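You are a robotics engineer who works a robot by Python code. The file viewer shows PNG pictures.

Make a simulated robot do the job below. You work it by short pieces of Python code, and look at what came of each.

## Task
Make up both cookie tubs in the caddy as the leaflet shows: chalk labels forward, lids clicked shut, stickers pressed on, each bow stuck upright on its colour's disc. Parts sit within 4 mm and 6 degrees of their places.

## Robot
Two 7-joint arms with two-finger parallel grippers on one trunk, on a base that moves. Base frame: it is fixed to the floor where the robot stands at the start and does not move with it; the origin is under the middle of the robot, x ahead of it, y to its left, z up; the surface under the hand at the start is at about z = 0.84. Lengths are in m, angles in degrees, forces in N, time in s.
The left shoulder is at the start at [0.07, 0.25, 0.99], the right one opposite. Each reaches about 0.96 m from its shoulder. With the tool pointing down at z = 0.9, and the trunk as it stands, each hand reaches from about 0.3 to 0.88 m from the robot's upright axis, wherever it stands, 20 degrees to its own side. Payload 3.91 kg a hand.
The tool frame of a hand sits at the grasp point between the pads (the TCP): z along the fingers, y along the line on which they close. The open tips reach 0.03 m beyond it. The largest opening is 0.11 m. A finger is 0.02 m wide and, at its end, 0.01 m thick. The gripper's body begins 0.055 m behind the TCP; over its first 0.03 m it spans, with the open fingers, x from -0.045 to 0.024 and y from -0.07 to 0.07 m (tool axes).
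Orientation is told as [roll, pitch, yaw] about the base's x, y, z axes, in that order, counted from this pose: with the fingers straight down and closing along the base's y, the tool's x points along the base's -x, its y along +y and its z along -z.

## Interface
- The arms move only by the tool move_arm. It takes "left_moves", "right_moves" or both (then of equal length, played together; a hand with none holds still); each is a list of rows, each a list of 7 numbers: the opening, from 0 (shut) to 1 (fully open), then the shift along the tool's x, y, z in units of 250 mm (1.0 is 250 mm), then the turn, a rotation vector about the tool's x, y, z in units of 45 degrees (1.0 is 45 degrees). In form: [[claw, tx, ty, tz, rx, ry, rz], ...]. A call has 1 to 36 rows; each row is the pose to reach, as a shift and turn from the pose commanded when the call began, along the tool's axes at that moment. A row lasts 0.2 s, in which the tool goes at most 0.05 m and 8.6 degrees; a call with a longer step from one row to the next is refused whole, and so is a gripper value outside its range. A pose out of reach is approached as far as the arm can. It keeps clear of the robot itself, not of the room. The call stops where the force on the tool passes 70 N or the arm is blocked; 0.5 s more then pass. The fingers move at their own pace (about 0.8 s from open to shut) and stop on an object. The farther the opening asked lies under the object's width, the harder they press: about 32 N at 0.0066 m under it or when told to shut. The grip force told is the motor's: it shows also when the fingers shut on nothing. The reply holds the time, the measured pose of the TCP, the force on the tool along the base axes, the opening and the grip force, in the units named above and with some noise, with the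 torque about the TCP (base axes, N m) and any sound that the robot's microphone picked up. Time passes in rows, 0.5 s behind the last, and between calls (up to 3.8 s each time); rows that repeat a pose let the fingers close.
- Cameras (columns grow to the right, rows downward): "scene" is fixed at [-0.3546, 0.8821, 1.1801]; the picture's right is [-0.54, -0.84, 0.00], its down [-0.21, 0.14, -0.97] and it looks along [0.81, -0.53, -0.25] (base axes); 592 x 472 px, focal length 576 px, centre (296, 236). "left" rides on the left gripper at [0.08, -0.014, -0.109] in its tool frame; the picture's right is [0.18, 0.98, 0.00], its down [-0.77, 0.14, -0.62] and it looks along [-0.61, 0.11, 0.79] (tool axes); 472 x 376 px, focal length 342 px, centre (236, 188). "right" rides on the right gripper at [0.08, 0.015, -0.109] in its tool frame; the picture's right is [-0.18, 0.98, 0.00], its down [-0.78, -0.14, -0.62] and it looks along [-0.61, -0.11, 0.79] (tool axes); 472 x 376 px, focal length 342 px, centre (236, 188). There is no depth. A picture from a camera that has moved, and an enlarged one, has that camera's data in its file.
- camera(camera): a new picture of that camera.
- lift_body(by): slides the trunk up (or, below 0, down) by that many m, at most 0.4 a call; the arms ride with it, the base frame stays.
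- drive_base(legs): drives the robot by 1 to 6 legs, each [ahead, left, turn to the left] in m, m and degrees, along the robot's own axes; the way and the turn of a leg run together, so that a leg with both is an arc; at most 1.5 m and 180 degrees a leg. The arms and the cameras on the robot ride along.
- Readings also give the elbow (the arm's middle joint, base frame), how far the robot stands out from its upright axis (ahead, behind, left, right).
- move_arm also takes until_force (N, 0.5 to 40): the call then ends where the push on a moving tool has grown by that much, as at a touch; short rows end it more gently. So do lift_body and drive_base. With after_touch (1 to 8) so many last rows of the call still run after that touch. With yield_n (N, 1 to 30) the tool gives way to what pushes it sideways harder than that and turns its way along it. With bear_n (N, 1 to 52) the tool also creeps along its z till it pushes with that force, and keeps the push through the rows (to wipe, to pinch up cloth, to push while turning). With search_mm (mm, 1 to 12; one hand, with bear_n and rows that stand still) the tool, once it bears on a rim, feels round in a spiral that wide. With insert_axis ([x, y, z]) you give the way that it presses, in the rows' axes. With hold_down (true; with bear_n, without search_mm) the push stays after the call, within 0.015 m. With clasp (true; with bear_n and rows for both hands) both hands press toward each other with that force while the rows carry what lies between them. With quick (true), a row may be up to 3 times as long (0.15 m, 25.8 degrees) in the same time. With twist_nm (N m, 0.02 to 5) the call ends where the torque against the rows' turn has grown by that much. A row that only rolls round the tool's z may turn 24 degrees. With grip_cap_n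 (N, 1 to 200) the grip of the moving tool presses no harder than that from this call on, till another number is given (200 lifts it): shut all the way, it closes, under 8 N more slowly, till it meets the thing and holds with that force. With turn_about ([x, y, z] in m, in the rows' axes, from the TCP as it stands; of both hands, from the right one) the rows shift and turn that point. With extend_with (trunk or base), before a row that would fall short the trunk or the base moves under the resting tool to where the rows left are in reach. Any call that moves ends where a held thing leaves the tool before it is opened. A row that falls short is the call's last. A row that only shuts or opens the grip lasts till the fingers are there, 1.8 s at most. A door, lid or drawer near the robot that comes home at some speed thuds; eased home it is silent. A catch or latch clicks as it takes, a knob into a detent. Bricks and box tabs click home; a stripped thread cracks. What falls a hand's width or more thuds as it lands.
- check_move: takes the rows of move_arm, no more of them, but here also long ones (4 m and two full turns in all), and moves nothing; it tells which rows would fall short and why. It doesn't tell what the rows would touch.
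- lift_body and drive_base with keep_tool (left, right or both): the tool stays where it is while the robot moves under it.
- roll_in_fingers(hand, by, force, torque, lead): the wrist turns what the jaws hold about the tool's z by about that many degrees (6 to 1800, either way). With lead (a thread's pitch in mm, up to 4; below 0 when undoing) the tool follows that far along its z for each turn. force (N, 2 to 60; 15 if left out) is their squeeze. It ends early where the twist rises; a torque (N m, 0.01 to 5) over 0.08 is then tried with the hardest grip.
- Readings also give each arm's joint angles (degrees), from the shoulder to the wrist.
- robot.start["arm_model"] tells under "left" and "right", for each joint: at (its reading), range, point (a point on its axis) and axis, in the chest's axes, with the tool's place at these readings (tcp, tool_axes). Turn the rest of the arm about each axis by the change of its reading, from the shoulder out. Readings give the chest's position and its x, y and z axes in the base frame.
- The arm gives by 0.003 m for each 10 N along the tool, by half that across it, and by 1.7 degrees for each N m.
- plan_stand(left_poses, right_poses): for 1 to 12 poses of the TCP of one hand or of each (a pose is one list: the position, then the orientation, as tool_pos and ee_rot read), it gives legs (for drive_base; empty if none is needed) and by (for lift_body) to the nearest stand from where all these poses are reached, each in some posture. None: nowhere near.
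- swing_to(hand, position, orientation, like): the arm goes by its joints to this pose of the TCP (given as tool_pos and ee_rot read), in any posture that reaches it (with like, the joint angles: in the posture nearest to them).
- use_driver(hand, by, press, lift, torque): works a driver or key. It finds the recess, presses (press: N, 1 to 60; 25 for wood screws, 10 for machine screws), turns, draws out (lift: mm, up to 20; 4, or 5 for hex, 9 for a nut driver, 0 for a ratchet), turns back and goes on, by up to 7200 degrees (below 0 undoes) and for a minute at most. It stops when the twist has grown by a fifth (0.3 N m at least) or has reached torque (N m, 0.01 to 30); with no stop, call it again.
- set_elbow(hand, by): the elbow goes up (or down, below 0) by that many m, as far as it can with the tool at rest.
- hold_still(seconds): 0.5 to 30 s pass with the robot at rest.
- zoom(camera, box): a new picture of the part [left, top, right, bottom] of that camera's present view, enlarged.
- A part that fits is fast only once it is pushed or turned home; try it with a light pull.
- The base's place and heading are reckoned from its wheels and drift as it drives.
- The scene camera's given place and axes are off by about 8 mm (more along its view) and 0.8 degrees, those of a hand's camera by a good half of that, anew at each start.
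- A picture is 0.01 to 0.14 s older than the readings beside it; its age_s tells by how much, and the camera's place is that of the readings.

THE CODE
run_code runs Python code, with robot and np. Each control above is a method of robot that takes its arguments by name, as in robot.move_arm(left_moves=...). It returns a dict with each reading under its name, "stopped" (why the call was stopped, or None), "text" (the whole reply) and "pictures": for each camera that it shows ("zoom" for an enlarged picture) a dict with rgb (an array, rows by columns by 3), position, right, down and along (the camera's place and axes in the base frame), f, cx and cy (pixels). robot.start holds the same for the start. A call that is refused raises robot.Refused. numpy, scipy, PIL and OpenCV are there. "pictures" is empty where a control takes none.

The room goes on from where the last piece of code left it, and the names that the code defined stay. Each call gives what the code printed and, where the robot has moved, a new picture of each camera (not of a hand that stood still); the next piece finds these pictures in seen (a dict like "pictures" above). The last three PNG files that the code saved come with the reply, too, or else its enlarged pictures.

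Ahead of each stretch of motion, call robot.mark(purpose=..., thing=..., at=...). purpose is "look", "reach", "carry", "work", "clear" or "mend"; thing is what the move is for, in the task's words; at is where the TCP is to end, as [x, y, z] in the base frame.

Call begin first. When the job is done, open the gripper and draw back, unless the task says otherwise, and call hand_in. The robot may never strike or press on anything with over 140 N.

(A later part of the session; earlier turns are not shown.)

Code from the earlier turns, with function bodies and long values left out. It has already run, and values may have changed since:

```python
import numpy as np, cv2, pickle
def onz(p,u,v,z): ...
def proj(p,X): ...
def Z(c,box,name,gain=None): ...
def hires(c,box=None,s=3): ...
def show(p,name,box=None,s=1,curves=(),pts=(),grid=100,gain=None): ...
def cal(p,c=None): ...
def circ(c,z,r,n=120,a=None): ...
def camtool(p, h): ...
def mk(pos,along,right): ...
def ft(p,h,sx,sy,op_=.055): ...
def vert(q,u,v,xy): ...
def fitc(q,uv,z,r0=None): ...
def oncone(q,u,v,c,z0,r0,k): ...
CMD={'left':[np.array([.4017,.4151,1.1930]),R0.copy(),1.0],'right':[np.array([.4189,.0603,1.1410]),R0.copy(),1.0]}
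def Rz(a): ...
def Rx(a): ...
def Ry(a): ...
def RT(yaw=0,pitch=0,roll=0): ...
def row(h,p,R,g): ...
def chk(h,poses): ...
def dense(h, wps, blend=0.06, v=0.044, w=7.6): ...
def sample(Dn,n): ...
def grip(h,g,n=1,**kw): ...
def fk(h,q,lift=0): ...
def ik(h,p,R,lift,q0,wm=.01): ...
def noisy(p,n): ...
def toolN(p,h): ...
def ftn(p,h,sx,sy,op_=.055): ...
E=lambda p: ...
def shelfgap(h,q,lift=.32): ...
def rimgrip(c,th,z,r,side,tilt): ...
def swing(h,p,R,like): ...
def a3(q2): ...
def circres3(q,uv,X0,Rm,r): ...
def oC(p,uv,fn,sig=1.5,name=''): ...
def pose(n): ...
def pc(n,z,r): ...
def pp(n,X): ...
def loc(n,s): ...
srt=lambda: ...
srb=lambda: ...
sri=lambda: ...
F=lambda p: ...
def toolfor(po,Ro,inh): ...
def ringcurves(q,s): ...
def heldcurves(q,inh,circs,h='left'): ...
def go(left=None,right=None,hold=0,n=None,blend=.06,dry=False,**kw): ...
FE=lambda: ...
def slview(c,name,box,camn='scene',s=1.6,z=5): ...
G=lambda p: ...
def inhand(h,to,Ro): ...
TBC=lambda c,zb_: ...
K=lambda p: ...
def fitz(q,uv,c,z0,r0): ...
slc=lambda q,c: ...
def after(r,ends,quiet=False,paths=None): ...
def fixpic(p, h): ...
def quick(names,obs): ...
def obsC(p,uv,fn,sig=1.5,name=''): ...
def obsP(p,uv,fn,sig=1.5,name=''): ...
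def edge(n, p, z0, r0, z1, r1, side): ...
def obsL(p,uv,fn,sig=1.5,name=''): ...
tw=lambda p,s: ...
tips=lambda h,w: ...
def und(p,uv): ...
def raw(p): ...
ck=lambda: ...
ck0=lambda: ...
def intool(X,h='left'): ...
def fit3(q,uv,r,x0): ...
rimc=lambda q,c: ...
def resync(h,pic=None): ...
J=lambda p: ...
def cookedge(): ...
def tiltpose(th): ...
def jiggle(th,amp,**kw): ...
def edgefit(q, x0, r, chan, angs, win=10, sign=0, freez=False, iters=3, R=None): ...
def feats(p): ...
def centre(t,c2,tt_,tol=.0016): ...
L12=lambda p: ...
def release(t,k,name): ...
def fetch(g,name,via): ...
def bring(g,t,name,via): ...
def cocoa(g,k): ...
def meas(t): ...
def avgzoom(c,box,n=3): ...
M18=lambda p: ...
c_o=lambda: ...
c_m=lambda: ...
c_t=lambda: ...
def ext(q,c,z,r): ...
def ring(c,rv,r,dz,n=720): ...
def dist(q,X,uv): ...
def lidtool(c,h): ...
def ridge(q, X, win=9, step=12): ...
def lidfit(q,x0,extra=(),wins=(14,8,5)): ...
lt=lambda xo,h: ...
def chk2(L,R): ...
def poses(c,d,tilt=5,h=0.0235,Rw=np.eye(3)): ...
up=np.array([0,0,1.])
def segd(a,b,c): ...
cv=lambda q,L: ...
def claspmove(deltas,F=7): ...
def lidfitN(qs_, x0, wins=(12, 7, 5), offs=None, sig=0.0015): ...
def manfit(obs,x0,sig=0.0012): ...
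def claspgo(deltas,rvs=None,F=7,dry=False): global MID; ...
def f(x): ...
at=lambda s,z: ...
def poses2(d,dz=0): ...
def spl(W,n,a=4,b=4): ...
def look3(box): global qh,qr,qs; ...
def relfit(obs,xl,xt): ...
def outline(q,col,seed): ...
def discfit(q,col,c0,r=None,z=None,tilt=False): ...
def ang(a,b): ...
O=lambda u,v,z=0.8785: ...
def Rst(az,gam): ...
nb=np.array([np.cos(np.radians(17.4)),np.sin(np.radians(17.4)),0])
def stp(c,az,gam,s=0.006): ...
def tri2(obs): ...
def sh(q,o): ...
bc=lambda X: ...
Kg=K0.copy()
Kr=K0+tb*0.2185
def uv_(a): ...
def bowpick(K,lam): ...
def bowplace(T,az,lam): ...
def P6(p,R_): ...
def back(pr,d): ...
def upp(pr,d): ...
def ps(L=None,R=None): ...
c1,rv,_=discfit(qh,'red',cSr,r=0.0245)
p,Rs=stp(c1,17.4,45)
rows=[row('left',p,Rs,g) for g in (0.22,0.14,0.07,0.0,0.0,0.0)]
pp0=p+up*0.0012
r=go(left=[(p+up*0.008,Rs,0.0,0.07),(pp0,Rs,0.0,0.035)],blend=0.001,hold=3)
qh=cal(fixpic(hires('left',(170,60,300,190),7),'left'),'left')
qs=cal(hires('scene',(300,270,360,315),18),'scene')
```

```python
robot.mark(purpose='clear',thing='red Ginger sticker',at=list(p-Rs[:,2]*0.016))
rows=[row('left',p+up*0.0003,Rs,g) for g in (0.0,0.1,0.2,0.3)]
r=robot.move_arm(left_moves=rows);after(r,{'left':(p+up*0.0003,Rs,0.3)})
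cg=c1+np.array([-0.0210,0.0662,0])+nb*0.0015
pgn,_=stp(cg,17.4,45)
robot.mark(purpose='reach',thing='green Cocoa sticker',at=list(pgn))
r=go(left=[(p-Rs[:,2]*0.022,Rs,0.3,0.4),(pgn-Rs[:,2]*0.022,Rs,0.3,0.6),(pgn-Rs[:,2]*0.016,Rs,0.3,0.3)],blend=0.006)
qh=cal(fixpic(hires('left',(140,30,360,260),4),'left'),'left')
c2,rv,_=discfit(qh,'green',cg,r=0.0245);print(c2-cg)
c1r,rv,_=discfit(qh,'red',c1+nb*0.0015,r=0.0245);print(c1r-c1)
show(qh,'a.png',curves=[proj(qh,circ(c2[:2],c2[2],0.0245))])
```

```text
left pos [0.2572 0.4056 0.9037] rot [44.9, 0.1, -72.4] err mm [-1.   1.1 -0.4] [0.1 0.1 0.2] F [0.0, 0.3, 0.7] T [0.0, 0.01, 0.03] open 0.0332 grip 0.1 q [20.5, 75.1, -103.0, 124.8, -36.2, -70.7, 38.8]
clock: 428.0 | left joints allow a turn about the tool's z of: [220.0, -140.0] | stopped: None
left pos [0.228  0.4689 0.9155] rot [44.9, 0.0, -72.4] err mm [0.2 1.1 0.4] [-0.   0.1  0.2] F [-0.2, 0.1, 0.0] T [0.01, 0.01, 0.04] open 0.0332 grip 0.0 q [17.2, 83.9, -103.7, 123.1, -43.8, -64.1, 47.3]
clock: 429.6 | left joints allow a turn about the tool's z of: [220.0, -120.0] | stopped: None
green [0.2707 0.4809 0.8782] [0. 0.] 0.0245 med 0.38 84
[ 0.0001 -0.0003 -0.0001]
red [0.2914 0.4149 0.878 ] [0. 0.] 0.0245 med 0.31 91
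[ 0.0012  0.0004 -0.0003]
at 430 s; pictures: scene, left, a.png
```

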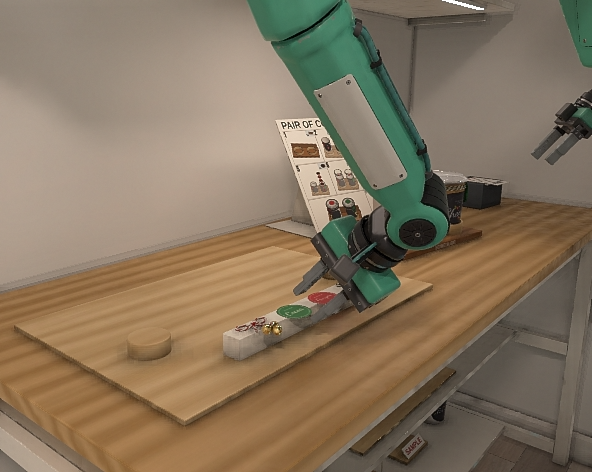

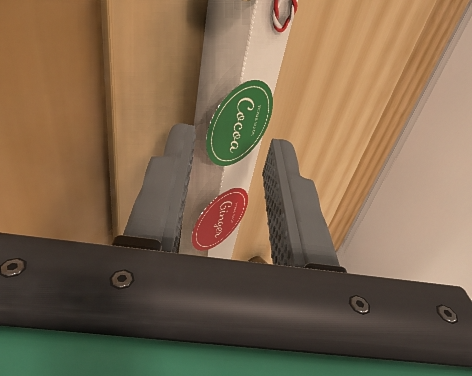

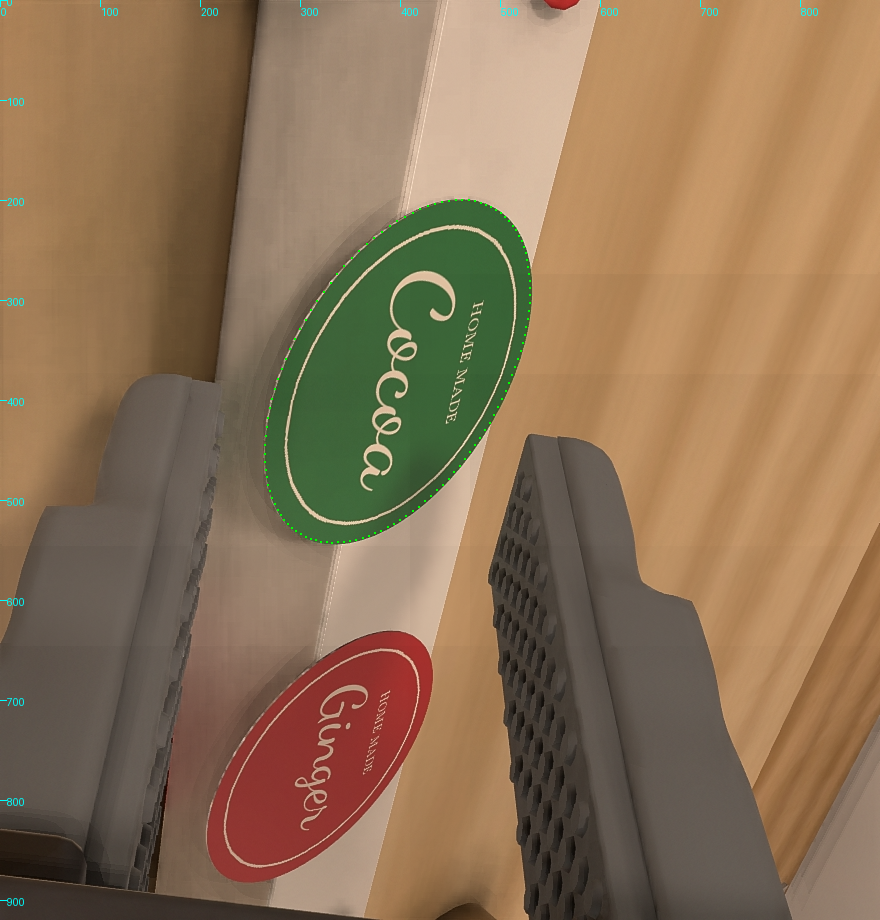

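```python
p,Rs=stp(c2,17.4,45,s=0.0068)
r=go(left=[(p,Rs,0.3,0.15)])
e_=-Rs[:,2]
rows=[row('left',p+e_*d,Rs,g) for d,g in ((0,0.22),(0,0.14),(0.0003,0.08),(0.0007,0.04),(0.001,0.0),(0.001,0.0))]
r=robot.move_arm(left_moves=rows);p=p+e_*0.001;after(r,{'left':(p,Rs,0.0)})
qh=cal(fixpic(hires('left',(170,60,300,190),7),'left'),'left');show(qh,'a.png')
qs=cal(hires('scene',(270,283,330,328),18),'scene');show(qs,'b.png')
```

```text
left pos [0.2373 0.4712 0.9041] rot [44.9, 0.1, -72.4] err mm [-0.9  0.5 -0.2] [0.1 0.1 0.2] F [-0.2, -0.4, 0.4] T [-0.01, 0.01, 0.02] open 0.0332 grip 0.1 q [17.9, 82.6, -102.8, 121.1, -42.6, -62.8, 47.0]
clock: 430.8 | left joints allow a turn about the tool's z of: [220.0, -120.0] | stopped: None
left pos [0.2381 0.4706 0.9069] rot [45.3, -0.1, -72.3] err mm [0.6 0.1 1.9] [-0.  -0.3  0.3] F [-2.1, 0.8, 5.4] T [0.17, -0.06, 0.07] open 0.0002 grip 24.8 q [17.7, 82.7, -102.8, 121.3, -42.8, -63.3, 47.2]
clock: 432.9 | left joints allow a turn about the tool's z of: [220.0, -120.0] | stopped: None
at 433 s; pictures: scene, left, a.png, b.png
```

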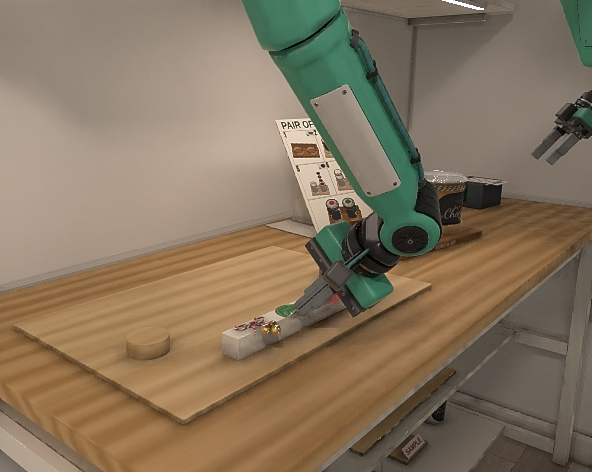

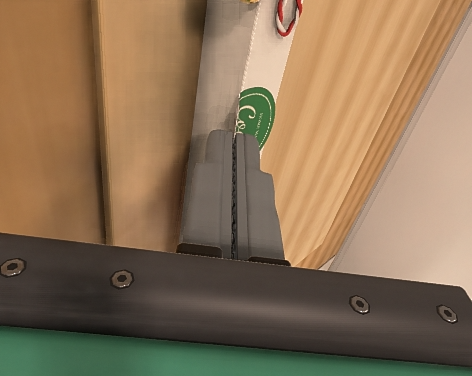

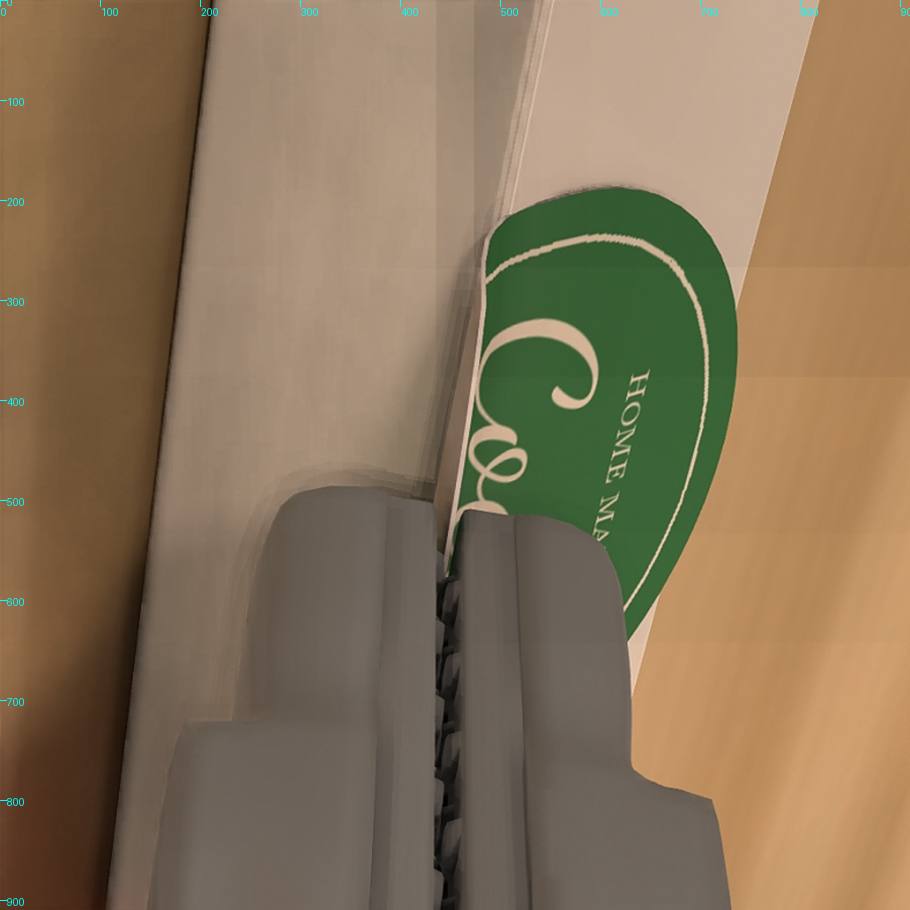

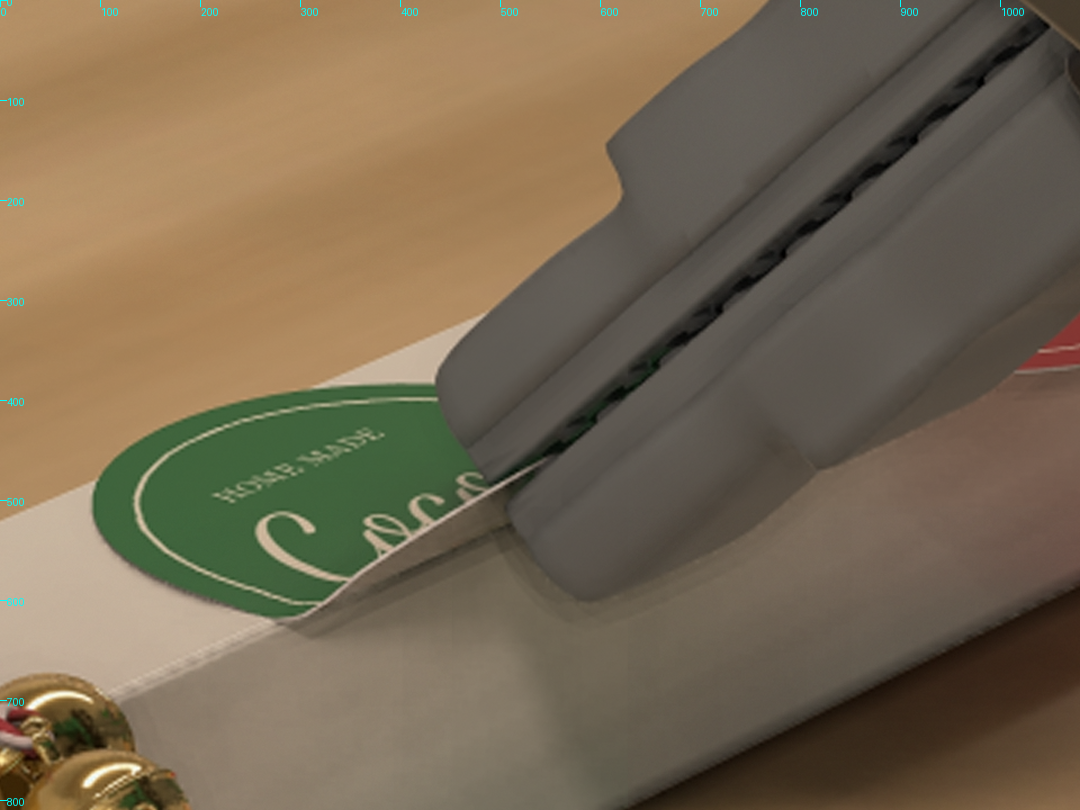

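```python
print(CMD)
Z('scene',(215,270,385,365),'a.png')
Z('left',(120,90,360,280),'b.png')
```

```text
{'left': [array([0.2375, 0.4705, 0.905 ]), array([[-0.299 ,  0.6747,  0.6747],
       [ 0.9542,  0.2115,  0.2115],
       [ 0.    ,  0.7071, -0.7071]]), 0.0], 'right': [array([ 0.4101, -0.2799,  1.0502]), array([[-0.4716, -0.788 ,  0.3957],
       [-0.6037,  0.6157,  0.5065],
       [-0.6428,  0.    , -0.766 ]]), np.float64(0.8)]}
at 433 s; pictures: a.png, b.png
```

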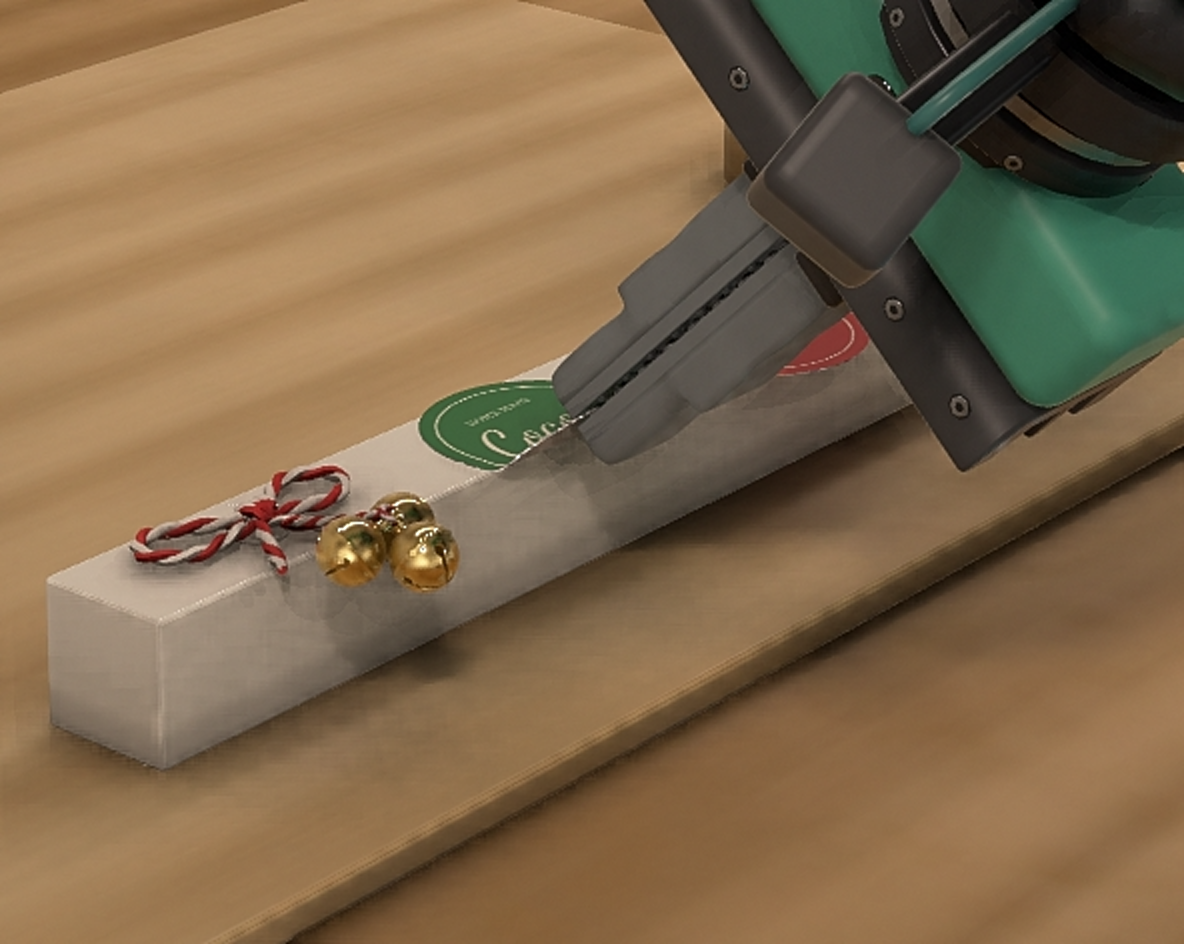

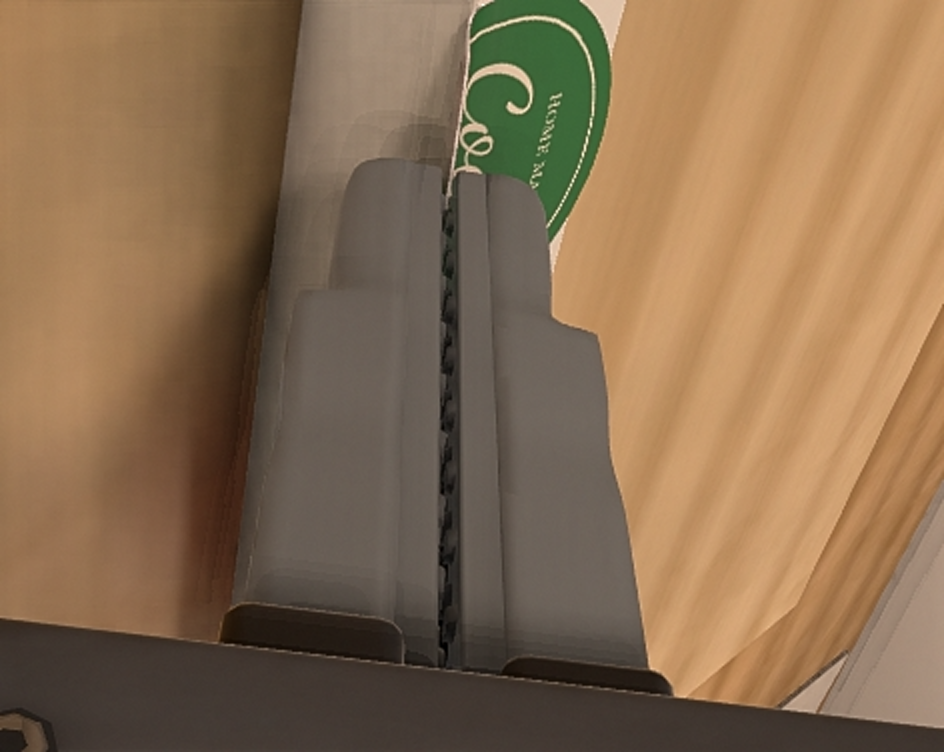

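```python
p=CMD['left'][0].copy();Rs=CMD['left'][1].copy()
robot.mark(purpose='work',thing='green Cocoa sticker',at=list(map(float,p+up*0.02)))
p0g=p.copy()
for k,d in enumerate([0.003,0.005,0.0065,0.008,0.010,0.012]):
    pp=p0g+up*d
    r=after(robot.move_arm(left_moves=[row('left',(CMD['left'][0]+pp)/2,Rs,0),row('left',pp,Rs,0)]),{'left':(pp,Rs,0.)})
    print(d,np.round(r['left_force'],2),r['stopped'])
    if r['stopped'] or r['left_force'][2]<-6.5: break
print(r['text'])
Z('scene',(215,270,385,365),'a.png')
Z('left',(120,40,360,230),'b.png')
```

```text
left pos [0.2384 0.4708 0.9072] rot [45.0, -0.2, -72.3] err mm [ 0.9  0.3 -0.8] [-0.2 -0.1  0.3] F [-0.3, -2.5, -3.4] T [0.11, 0.16, 0.05] open 0.0002 grip 24.4 q [17.8, 82.9, -102.7, 121.6, -42.5, -62.8, 47.0]
clock: 433.5 | left joints allow a turn about the tool's z of: [220.0, -120.0] | stopped: None
0.003 [-0.3 -2.5 -3.4] None
left pos [0.238  0.4726 0.9073] rot [44.6, -0.3, -72.4] err mm [ 0.5  2.1 -2.7] [-0.4  0.3  0.2] F [1.0, -1.1, -8.5] T [0.06, 0.24, 0.05] open 0.0002 grip 24.9 q [17.8, 83.3, -102.6, 121.8, -42.4, -62.4, 47.0]
clock: 434.2 | left joints allow a turn about the tool's z of: [220.0, -120.0] | stopped: None
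0.005 [ 1.  -1.1 -8.5] None
clock: 434.2
left_tool_pos: [0.238, 0.4726, 0.9073]
left_ee_rot: [44.6, -0.3, -72.4]
left_force: [1.0, -1.1, -8.5]
left_torque: [0.06, 0.24, 0.05]
left_opening: 0.0002
left_grasp_force: 24.9
left_joint angles: [17.8, 83.3, -102.6, 121.8, -42.4, -62.4, 47.0]
left_elbow: [0.0849, 0.6458, 1.3433]
right_tool_pos: [0.4115, -0.28, 1.0509]
right_ee_rot: [0.0, -39.9, 52.4]
right_force: [-0.5, 0.0, -0.1]
right_torque: [0.0, 0.01, 0.04]
right_opening: 0.0885
right_grasp_force: 0.1
right_joint angles: [44.7, 81.3, -83.1, 130.1, 54.6, -26.5, 5.7]
right_elbow: [0.1252, -0.6436, 1.3561]
left joints allow a turn about the tool's z of: [220.0, -120.0]
trunk travel left (down, up): [-0.847, 0.093]
robot x, y, heading: [0.0002, -0.0024, -0.1]
stands out: [0.47, 0.29, 0.72, 0.715]
chest position: [0.0036, 0.0004, 1.4108]
chest axes: [[1.0, 0.0, -0.002], [0.0, 1.0, -0.0009], [0.002, 0.0009, 1.0]]
at 434 s; pictures: scene, a.png, b.png
```

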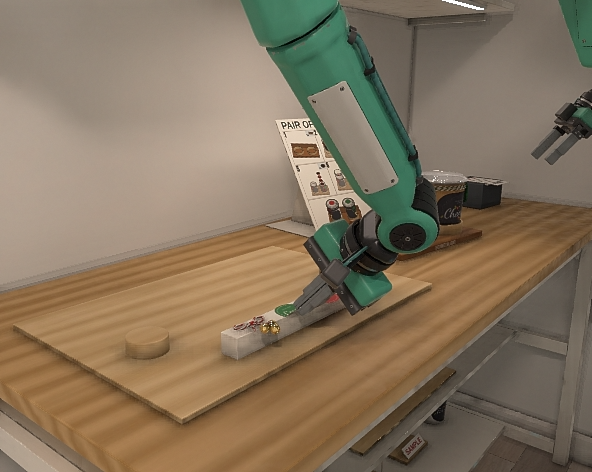

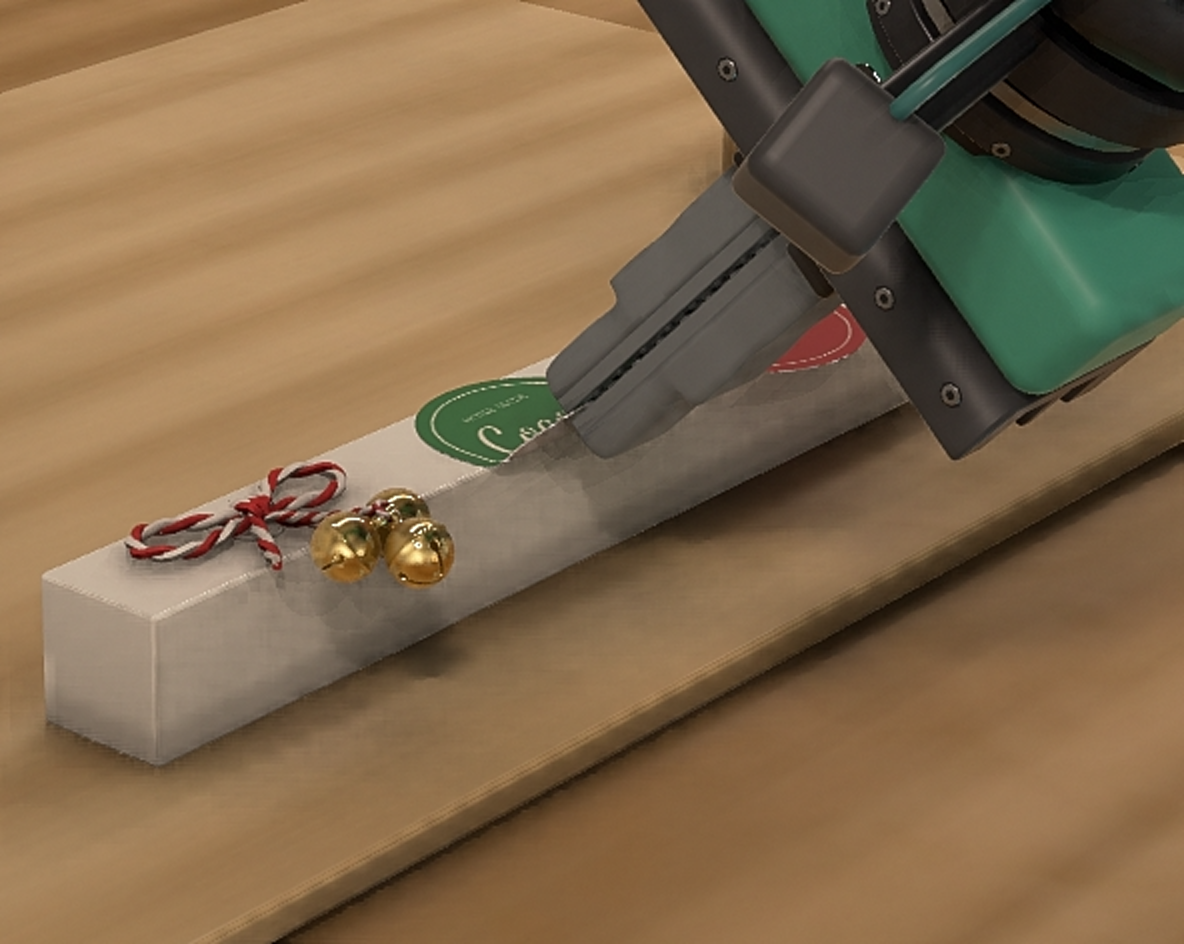

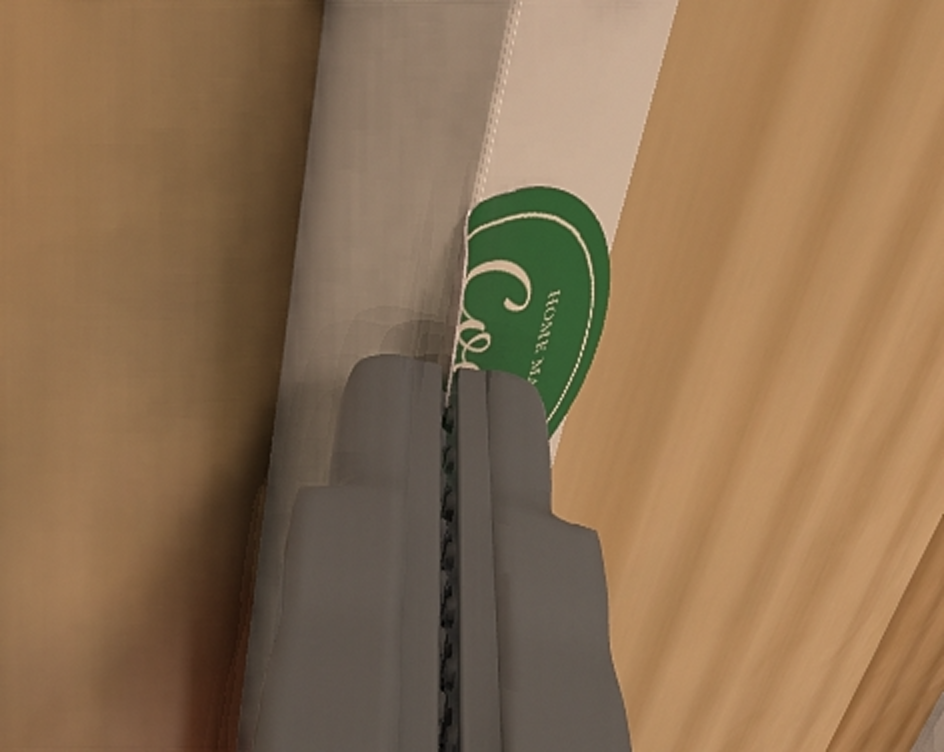

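```python
r=robot.hold_still(seconds=1.0)
print(r['text'][:420])
q=hires('scene',(255,290,325,335),6);show(q,'a.png',s=3,grid=0)
q=hires('left',(200,80,290,180),5);show(q,'b.png',s=2,grid=0)
q=hires('scene',(0,230,450,440),3);show(q,'c.png',s=1,grid=150)
```

```text
clock: 435.2
left_tool_pos: [0.238, 0.4727, 0.9074]
left_ee_rot: [44.5, -0.1, -72.5]
left_force: [0.1, -1.0, -7.8]
left_mean force: [0.44, -0.91, -8.37]
left_torque: [0.0, 0.26, 0.06]
left_opening: 0.0002
left_grasp_force: 25.4
left_joint angles: [17.9, 83.3, -102.6, 121.8, -42.2, -62.3, 46.6]
left_elbow: [0.0849, 0.6458, 1.3433]
right_tool_pos: [0.4113, -0.2803, 1.0507]
right_ee_rot: [0.0, -39.9, 52.4]
right_force:
at 435 s; pictures: scene, a.png, b.png, c.png
```

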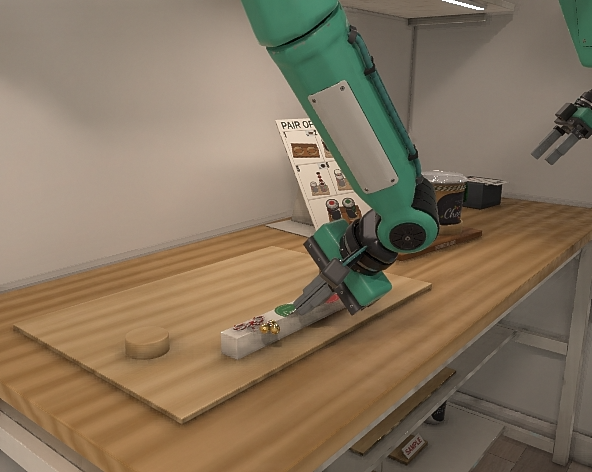

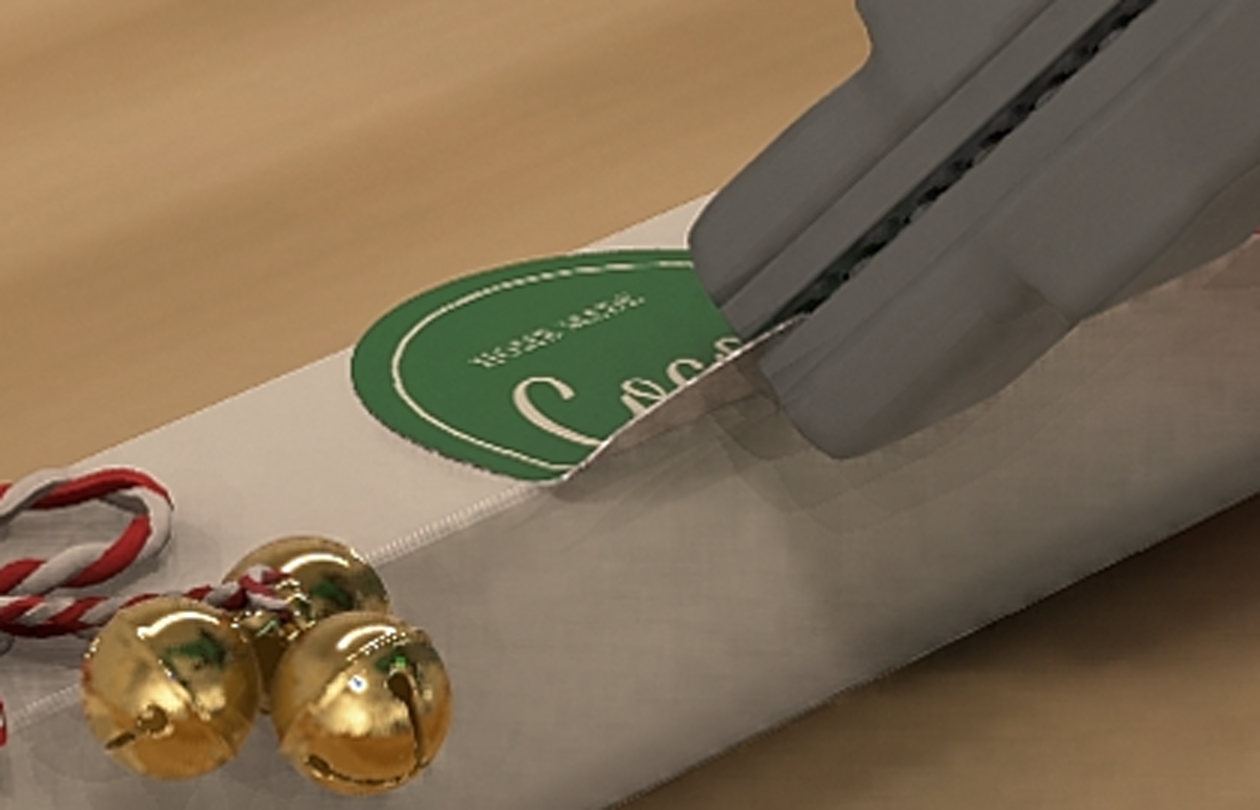

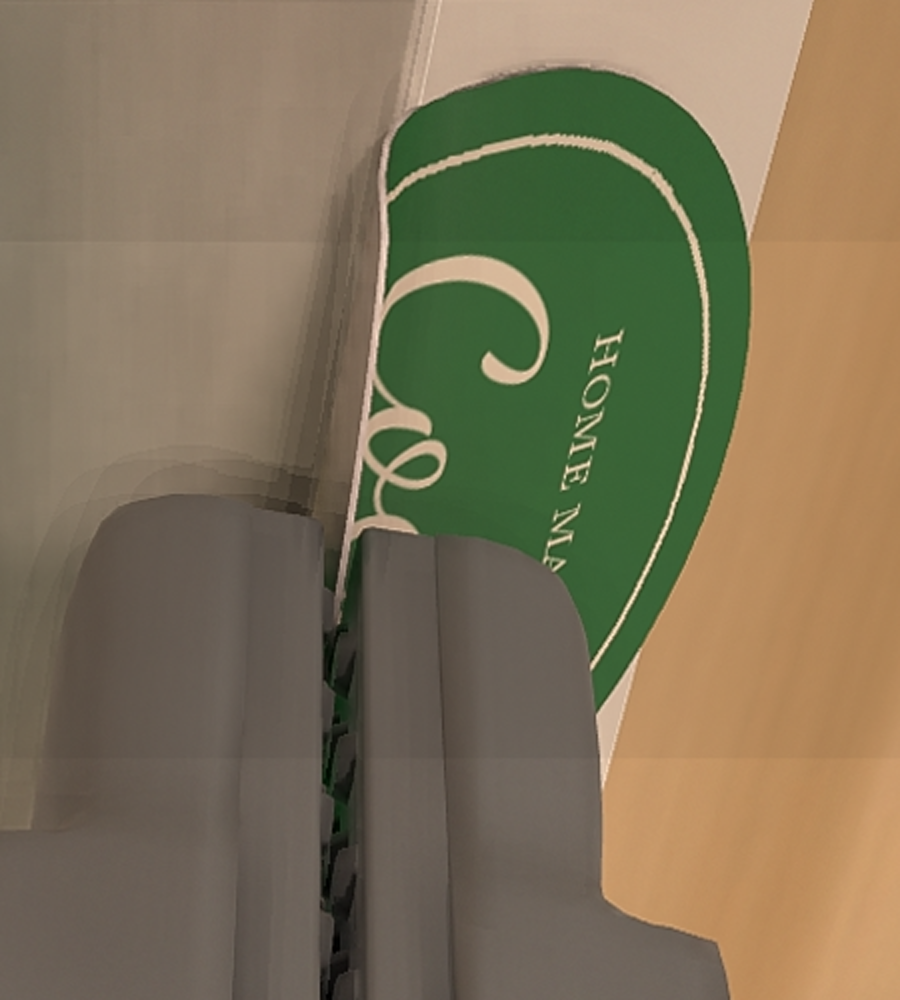

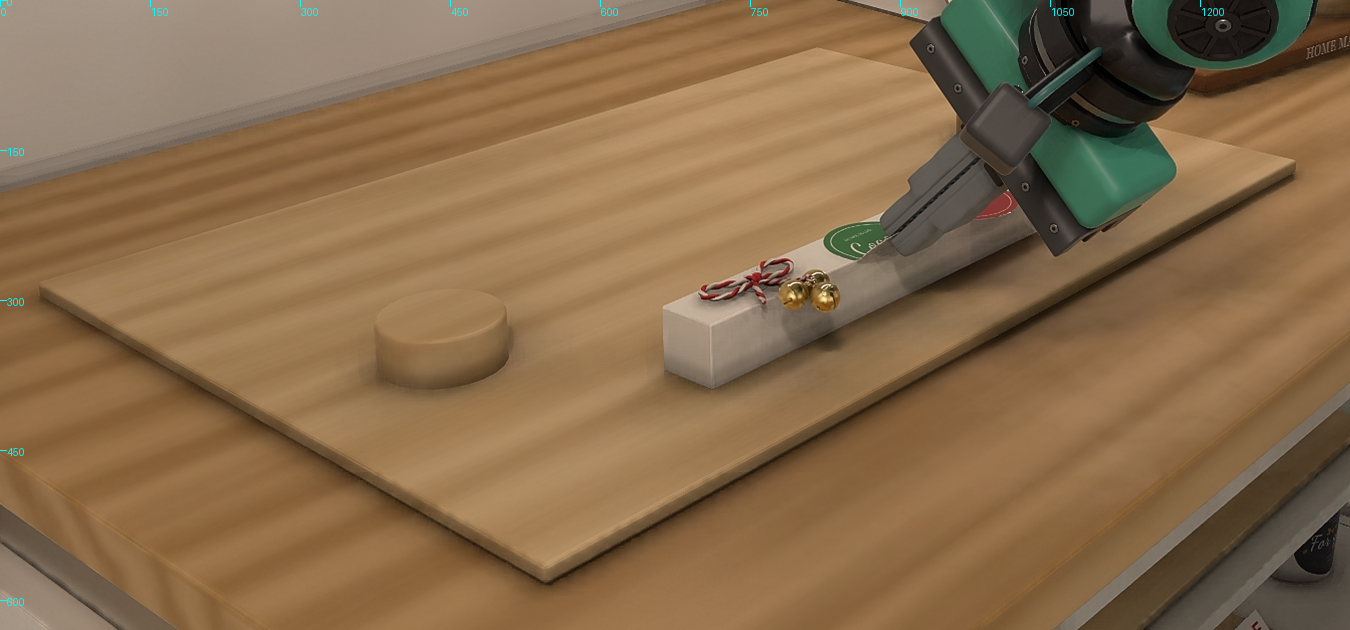

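```python
qs=cal(q,'scene')
cs={'NL':(548,569),'FL':(39,286),'FR':(818,47),'NR':(1296,160)}
BC={k:onz(qs,u,v,0.849) for k,(u,v) in cs.items()}
for k in BC: print(k,np.round(BC[k],4))
cen=sum(BC.values())/4;print('centre',cen,'len',np.linalg.norm(BC['NL']-BC['NR']),'depth',np.linalg.norm(BC['NL']-BC['FL']))
nB=(BC['FL']-BC['NL']+BC['FR']-BC['NR']);nB/=np.linalg.norm(nB);tB=np.cross(up,nB);print(np.degrees(np.arctan2(nB[1],nB[0])))
for nm,X in (('green',c2),('red',c1r),('Kg',Kg),('Kr',np.r_[Kr[:2],0.878])): print(nm,np.round([(X-cen)@nB,(X-cen)@tB],3))
for pt in [(0.33,0.25),(0.33,0.27),(0.35,0.25),(0.36,0.28),(0.32,0.22),(0.38,0.30),(0.37,0.33)]:
    X=np.r_[pt,0.849];print(pt,np.round([(X-cen)@nB,(X-cen)@tB],3))
    for yaw,pit in [(60,-20),(75,-30),(90,-30),(75,-45),(60,-40),(90,-45)]:
        R_=RT(yaw,pit);P=X-R_[:,2]*0.03+up*0.004
        t=chk('right',[(np.array([0.36,0.0,1.05]),R_),(P+up*0.06,R_),(P,R_)])
        print('   ',yaw,pit,t[:110].replace('\n',' '))
```

```text
NL [0.1457 0.6965 0.849 ]
FL [0.4986 0.8099 0.849 ]
FR [0.6702 0.2801 0.849 ]
NR [0.3152 0.1654 0.849 ]
centre [0.4074 0.488  0.849 ] len 0.5574999269632404 depth 0.37069004860094673
17.860306836803204
green [-0.132  0.035]
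red [-0.133 -0.034]
Kg [-0.128 -0.109]
Kr [-0.126  0.109]
(0.33, 0.25) [-0.147 -0.203]
    60 -20 every row is in reach
    75 -30 every row is in reach
    90 -30 every row is in reach
    75 -45 every row is in reach
    60 -40 every row is in reach
    90 -45 every row is in reach
(0.33, 0.27) [-0.141 -0.184]
    60 -20 every row is in reach
    75 -30 every row is in reach
    90 -30 every row is in reach
    75 -45 every row is in reach
    60 -40 every row is in reach
    90 -45 every row is in reach
(0.35, 0.25) [-0.128 -0.209]
    60 -20 every row is in reach
    75 -30 every row is in reach
    90 -30 every row is in reach
    75 -45 every row is in reach
    60 -40 every row is in reach
    90 -45 every row is in reach
(0.36, 0.28) [-0.109 -0.183]
    60 -20 every row is in reach
    75 -30 every row is in reach
    90 -30 every row is in reach
    75 -45 every row is in reach
    60 -40 every row is in reach
    90 -45 every row is in reach
(0.32, 0.22) [-0.165 -0.228]
    60 -20 every row is in reach
    75 -30 every row is in reach
    90 -30 every row is in reach
    75 -45 every row is in reach
    60 -40 every row is in reach
    90 -45 every row is in reach
(0.38, 0.3) [-0.084 -0.171]
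    60 -20 every row is in reach
    75 -30 every row is in reach
    90 -30 every row is in reach
    75 -45 every row is in reach
    60 -40 every row is in reach
    90 -45 every row is in reach
(0.37, 0.33) [-0.084 -0.139]
    60 -20 right hand would fall short: row 2, 3 (row 2: the arm would meet the robot's body; short by 0.012 m and 0.0 de
    75 -30 every row is in reach
    90 -30 every row is in reach
    75 -45 every row is in reach
    60 -40 every row is in reach
    90 -45 every row is in reach
at 435 s; pictures: scene
```

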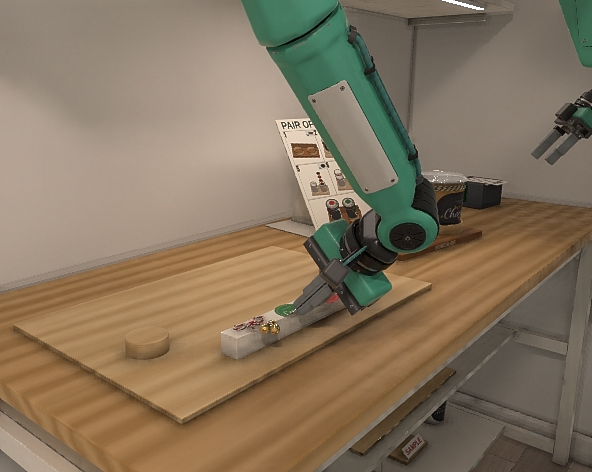

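```python
Rh=RT(90,-32)
Xh=cen+nB*(-0.075)+tB*(-0.125)
Ph=Xh-Rh[:,2]*0.030+up*0.005
print(Ph)
way=[(np.array([0.36,-0.02,1.05]),RT(70,-36),0.3,1.0),(np.array([Ph[0],0.22,1.0]),Rh,0.0,1.0),(Ph+up*0.05,Rh,0.0,0.8),(Ph+up*0.008,Rh,0.0,0.5)]
go(right=way,dry=True)
robot.mark(purpose='reach',thing='board, to hold it down while the stickers are peeled',at=list(map(float,Ph)))
r=go(right=way)
print(np.round(r['left_force'],1))
```

```text
[0.3744 0.3301 0.8794]
19 every row is in reach
right pos [0.3741 0.3297 0.8892] rot [0.0, -32.1, 90.2] err mm [-0.3 -0.4  1.8] [0.1 0.  0.2] F [0.8, -0.7, -0.1] T [0.0, -0.02, -0.01] open 0.0 grip 24.9 q [43.2, -14.0, -94.5, 65.8, 48.3, -47.5, -6.0]
clock: 440.0 | right joints allow a turn about the tool's z of: [30.0, -120.0] | stopped: None
[-0.8  0.5 -8.8]
at 440 s; pictures: scene, right
```

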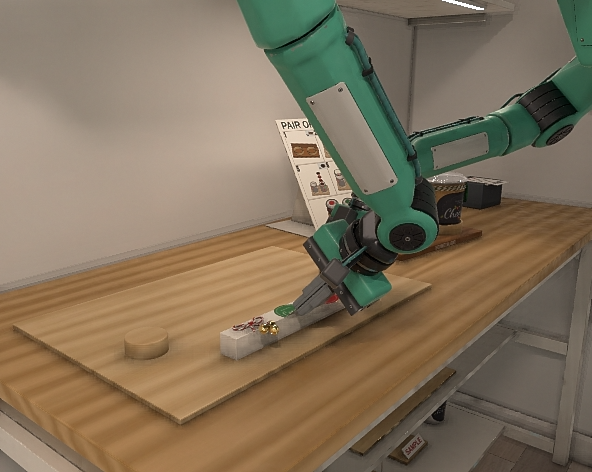

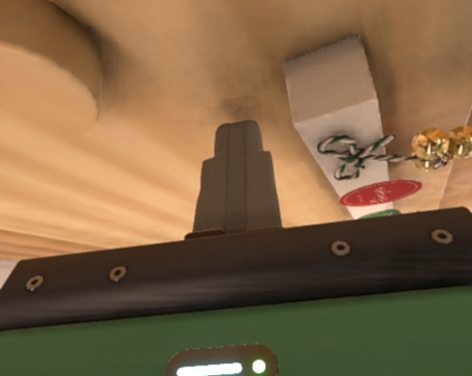

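```python
robot.mark(purpose='work',thing='board, held down',at=list(map(float,Ph)))
P0=CMD['right'][0].copy()
r=go(right=[(P0-up*0.020,Rh,0.0,0.06)],until_force=15)
print(np.round(r['left_force'],1),np.round(r['right_force'],1),CMD['right'][0])
q=hires('right',(270,100,472,240),3);show(q,'a.png',s=2,grid=0)
```

```text
right pos [0.3707 0.3311 0.878 ] rot [0.0, -32.1, 90.2] err mm [0. 0. 0.] [0. 0. 0.] F [0.8, 0.4, 0.8] T [0.03, 0.05, 0.0] open 0.0 grip 25.1 q [42.3, -14.3, -94.6, 64.1, 48.2, -46.4, -6.9]
clock: 442.4 | right joints allow a turn about the tool's z of: [10.0, -120.0] | stopped in row 10 (right hand): the force on the tool changed by as much as was asked; the commanded pose now lies on the row's line, as far along as the tool got | stopped: stopped in row 10 (right hand): the force on the tool changed by as much as was asked; the commanded pose now lies on the row's line, as far along as the tool got
cmd now right [0.3743 0.33   0.878 ] off line 0.0038
[-1.7 -0.2 -1.3] [0.8 0.4 0.8] [0.3743 0.33   0.878 ]
at 442 s; pictures: scene, right, a.png
```

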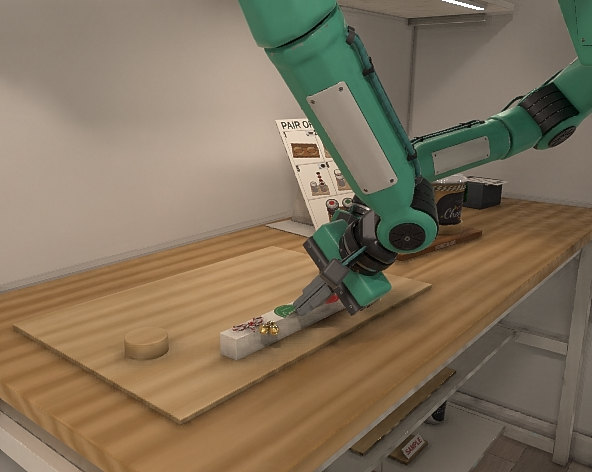

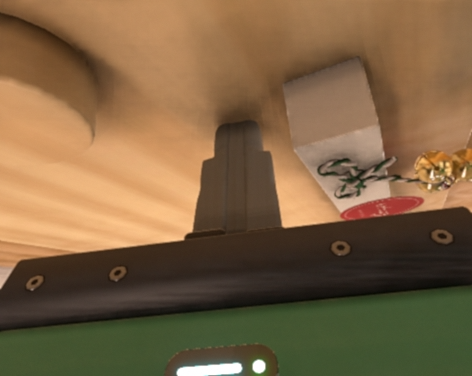

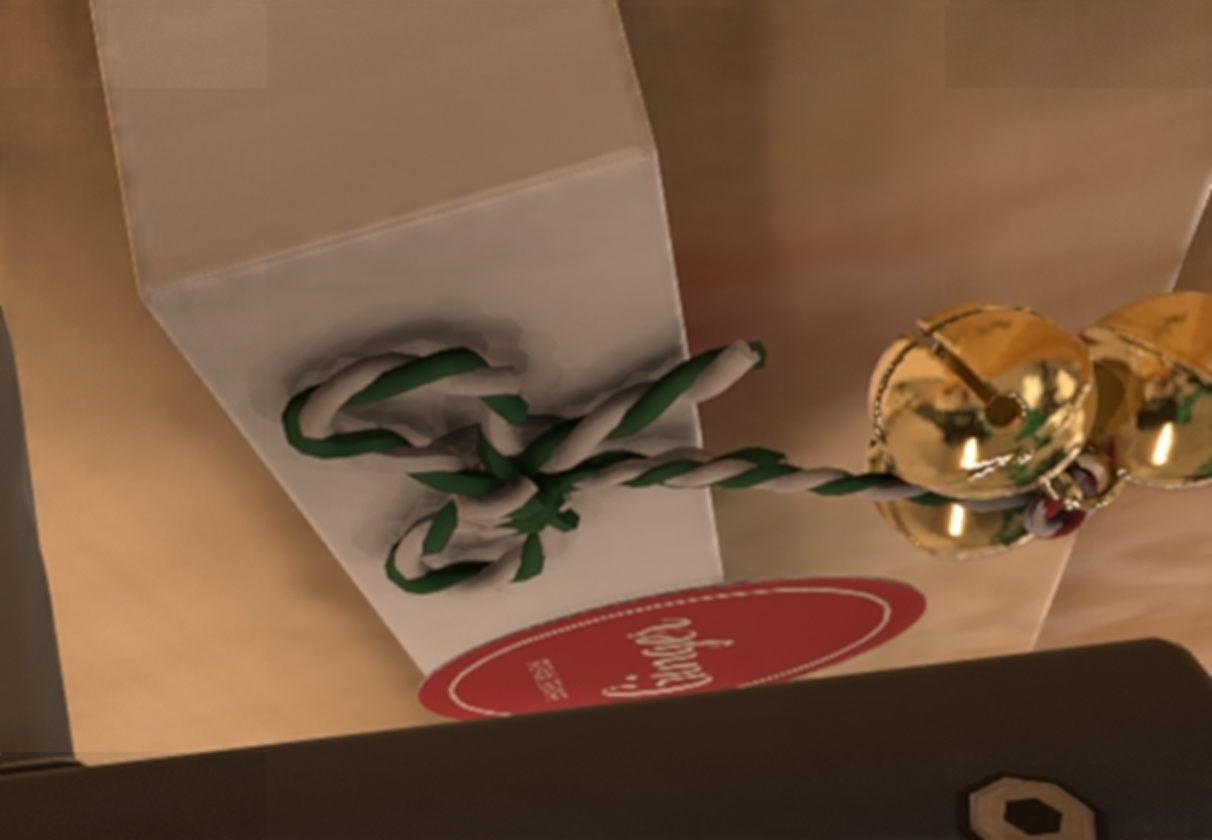

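```python
print(r['text'])
q=hires('scene',(255,290,325,335),6);show(q,'a.png',s=3,grid=0)
q=hires('left',(200,80,290,180),5);show(q,'b.png',s=2,grid=0)
print(CMD['left'][0])
```

```text
clock: 442.4
left_tool_pos: [0.2386, 0.4727, 0.9068]
left_ee_rot: [44.3, 0.0, -72.5]
left_force: [-1.7, -0.2, -1.3]
left_torque: [-0.04, 0.05, -0.07]
left_opening: 0.0002
left_grasp_force: 24.4
left_joint angles: [17.9, 83.1, -102.5, 121.8, -41.8, -62.4, 46.2]
left_elbow: [0.0828, 0.6425, 1.3443]
right_tool_pos: [0.3707, 0.3311, 0.878]
right_ee_rot: [0.0, -32.1, 90.2]
right_force: [0.8, 0.4, 0.8]
right_torque: [0.03, 0.05, 0.0]
right_opening: 0.0
right_grasp_force: 25.1
right_joint angles: [42.3, -14.3, -94.6, 64.1, 48.2, -46.4, -6.9]
right_elbow: [0.3253, -0.1341, 1.1283]
right joints allow a turn about the tool's z of: [10.0, -120.0]
trunk travel left (down, up): [-0.847, 0.093]
robot x, y, heading: [0.0002, -0.0024, -0.1]
stands out: [0.428, 0.29, 0.722, 0.318]
chest position: [0.0022, 0.0046, 1.4116]
chest axes: [[1.0, 0.0002, -0.0019], [-0.0002, 1.0, -0.0027], [0.0019, 0.0027, 1.0]]
stopped in row 10 (right hand): the force on the tool changed by as much as was asked; the commanded pose now lies on the row's line, as far along as the tool got
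[0.2375 0.4705 0.91  ]
at 442 s; pictures: a.png, b.png
```

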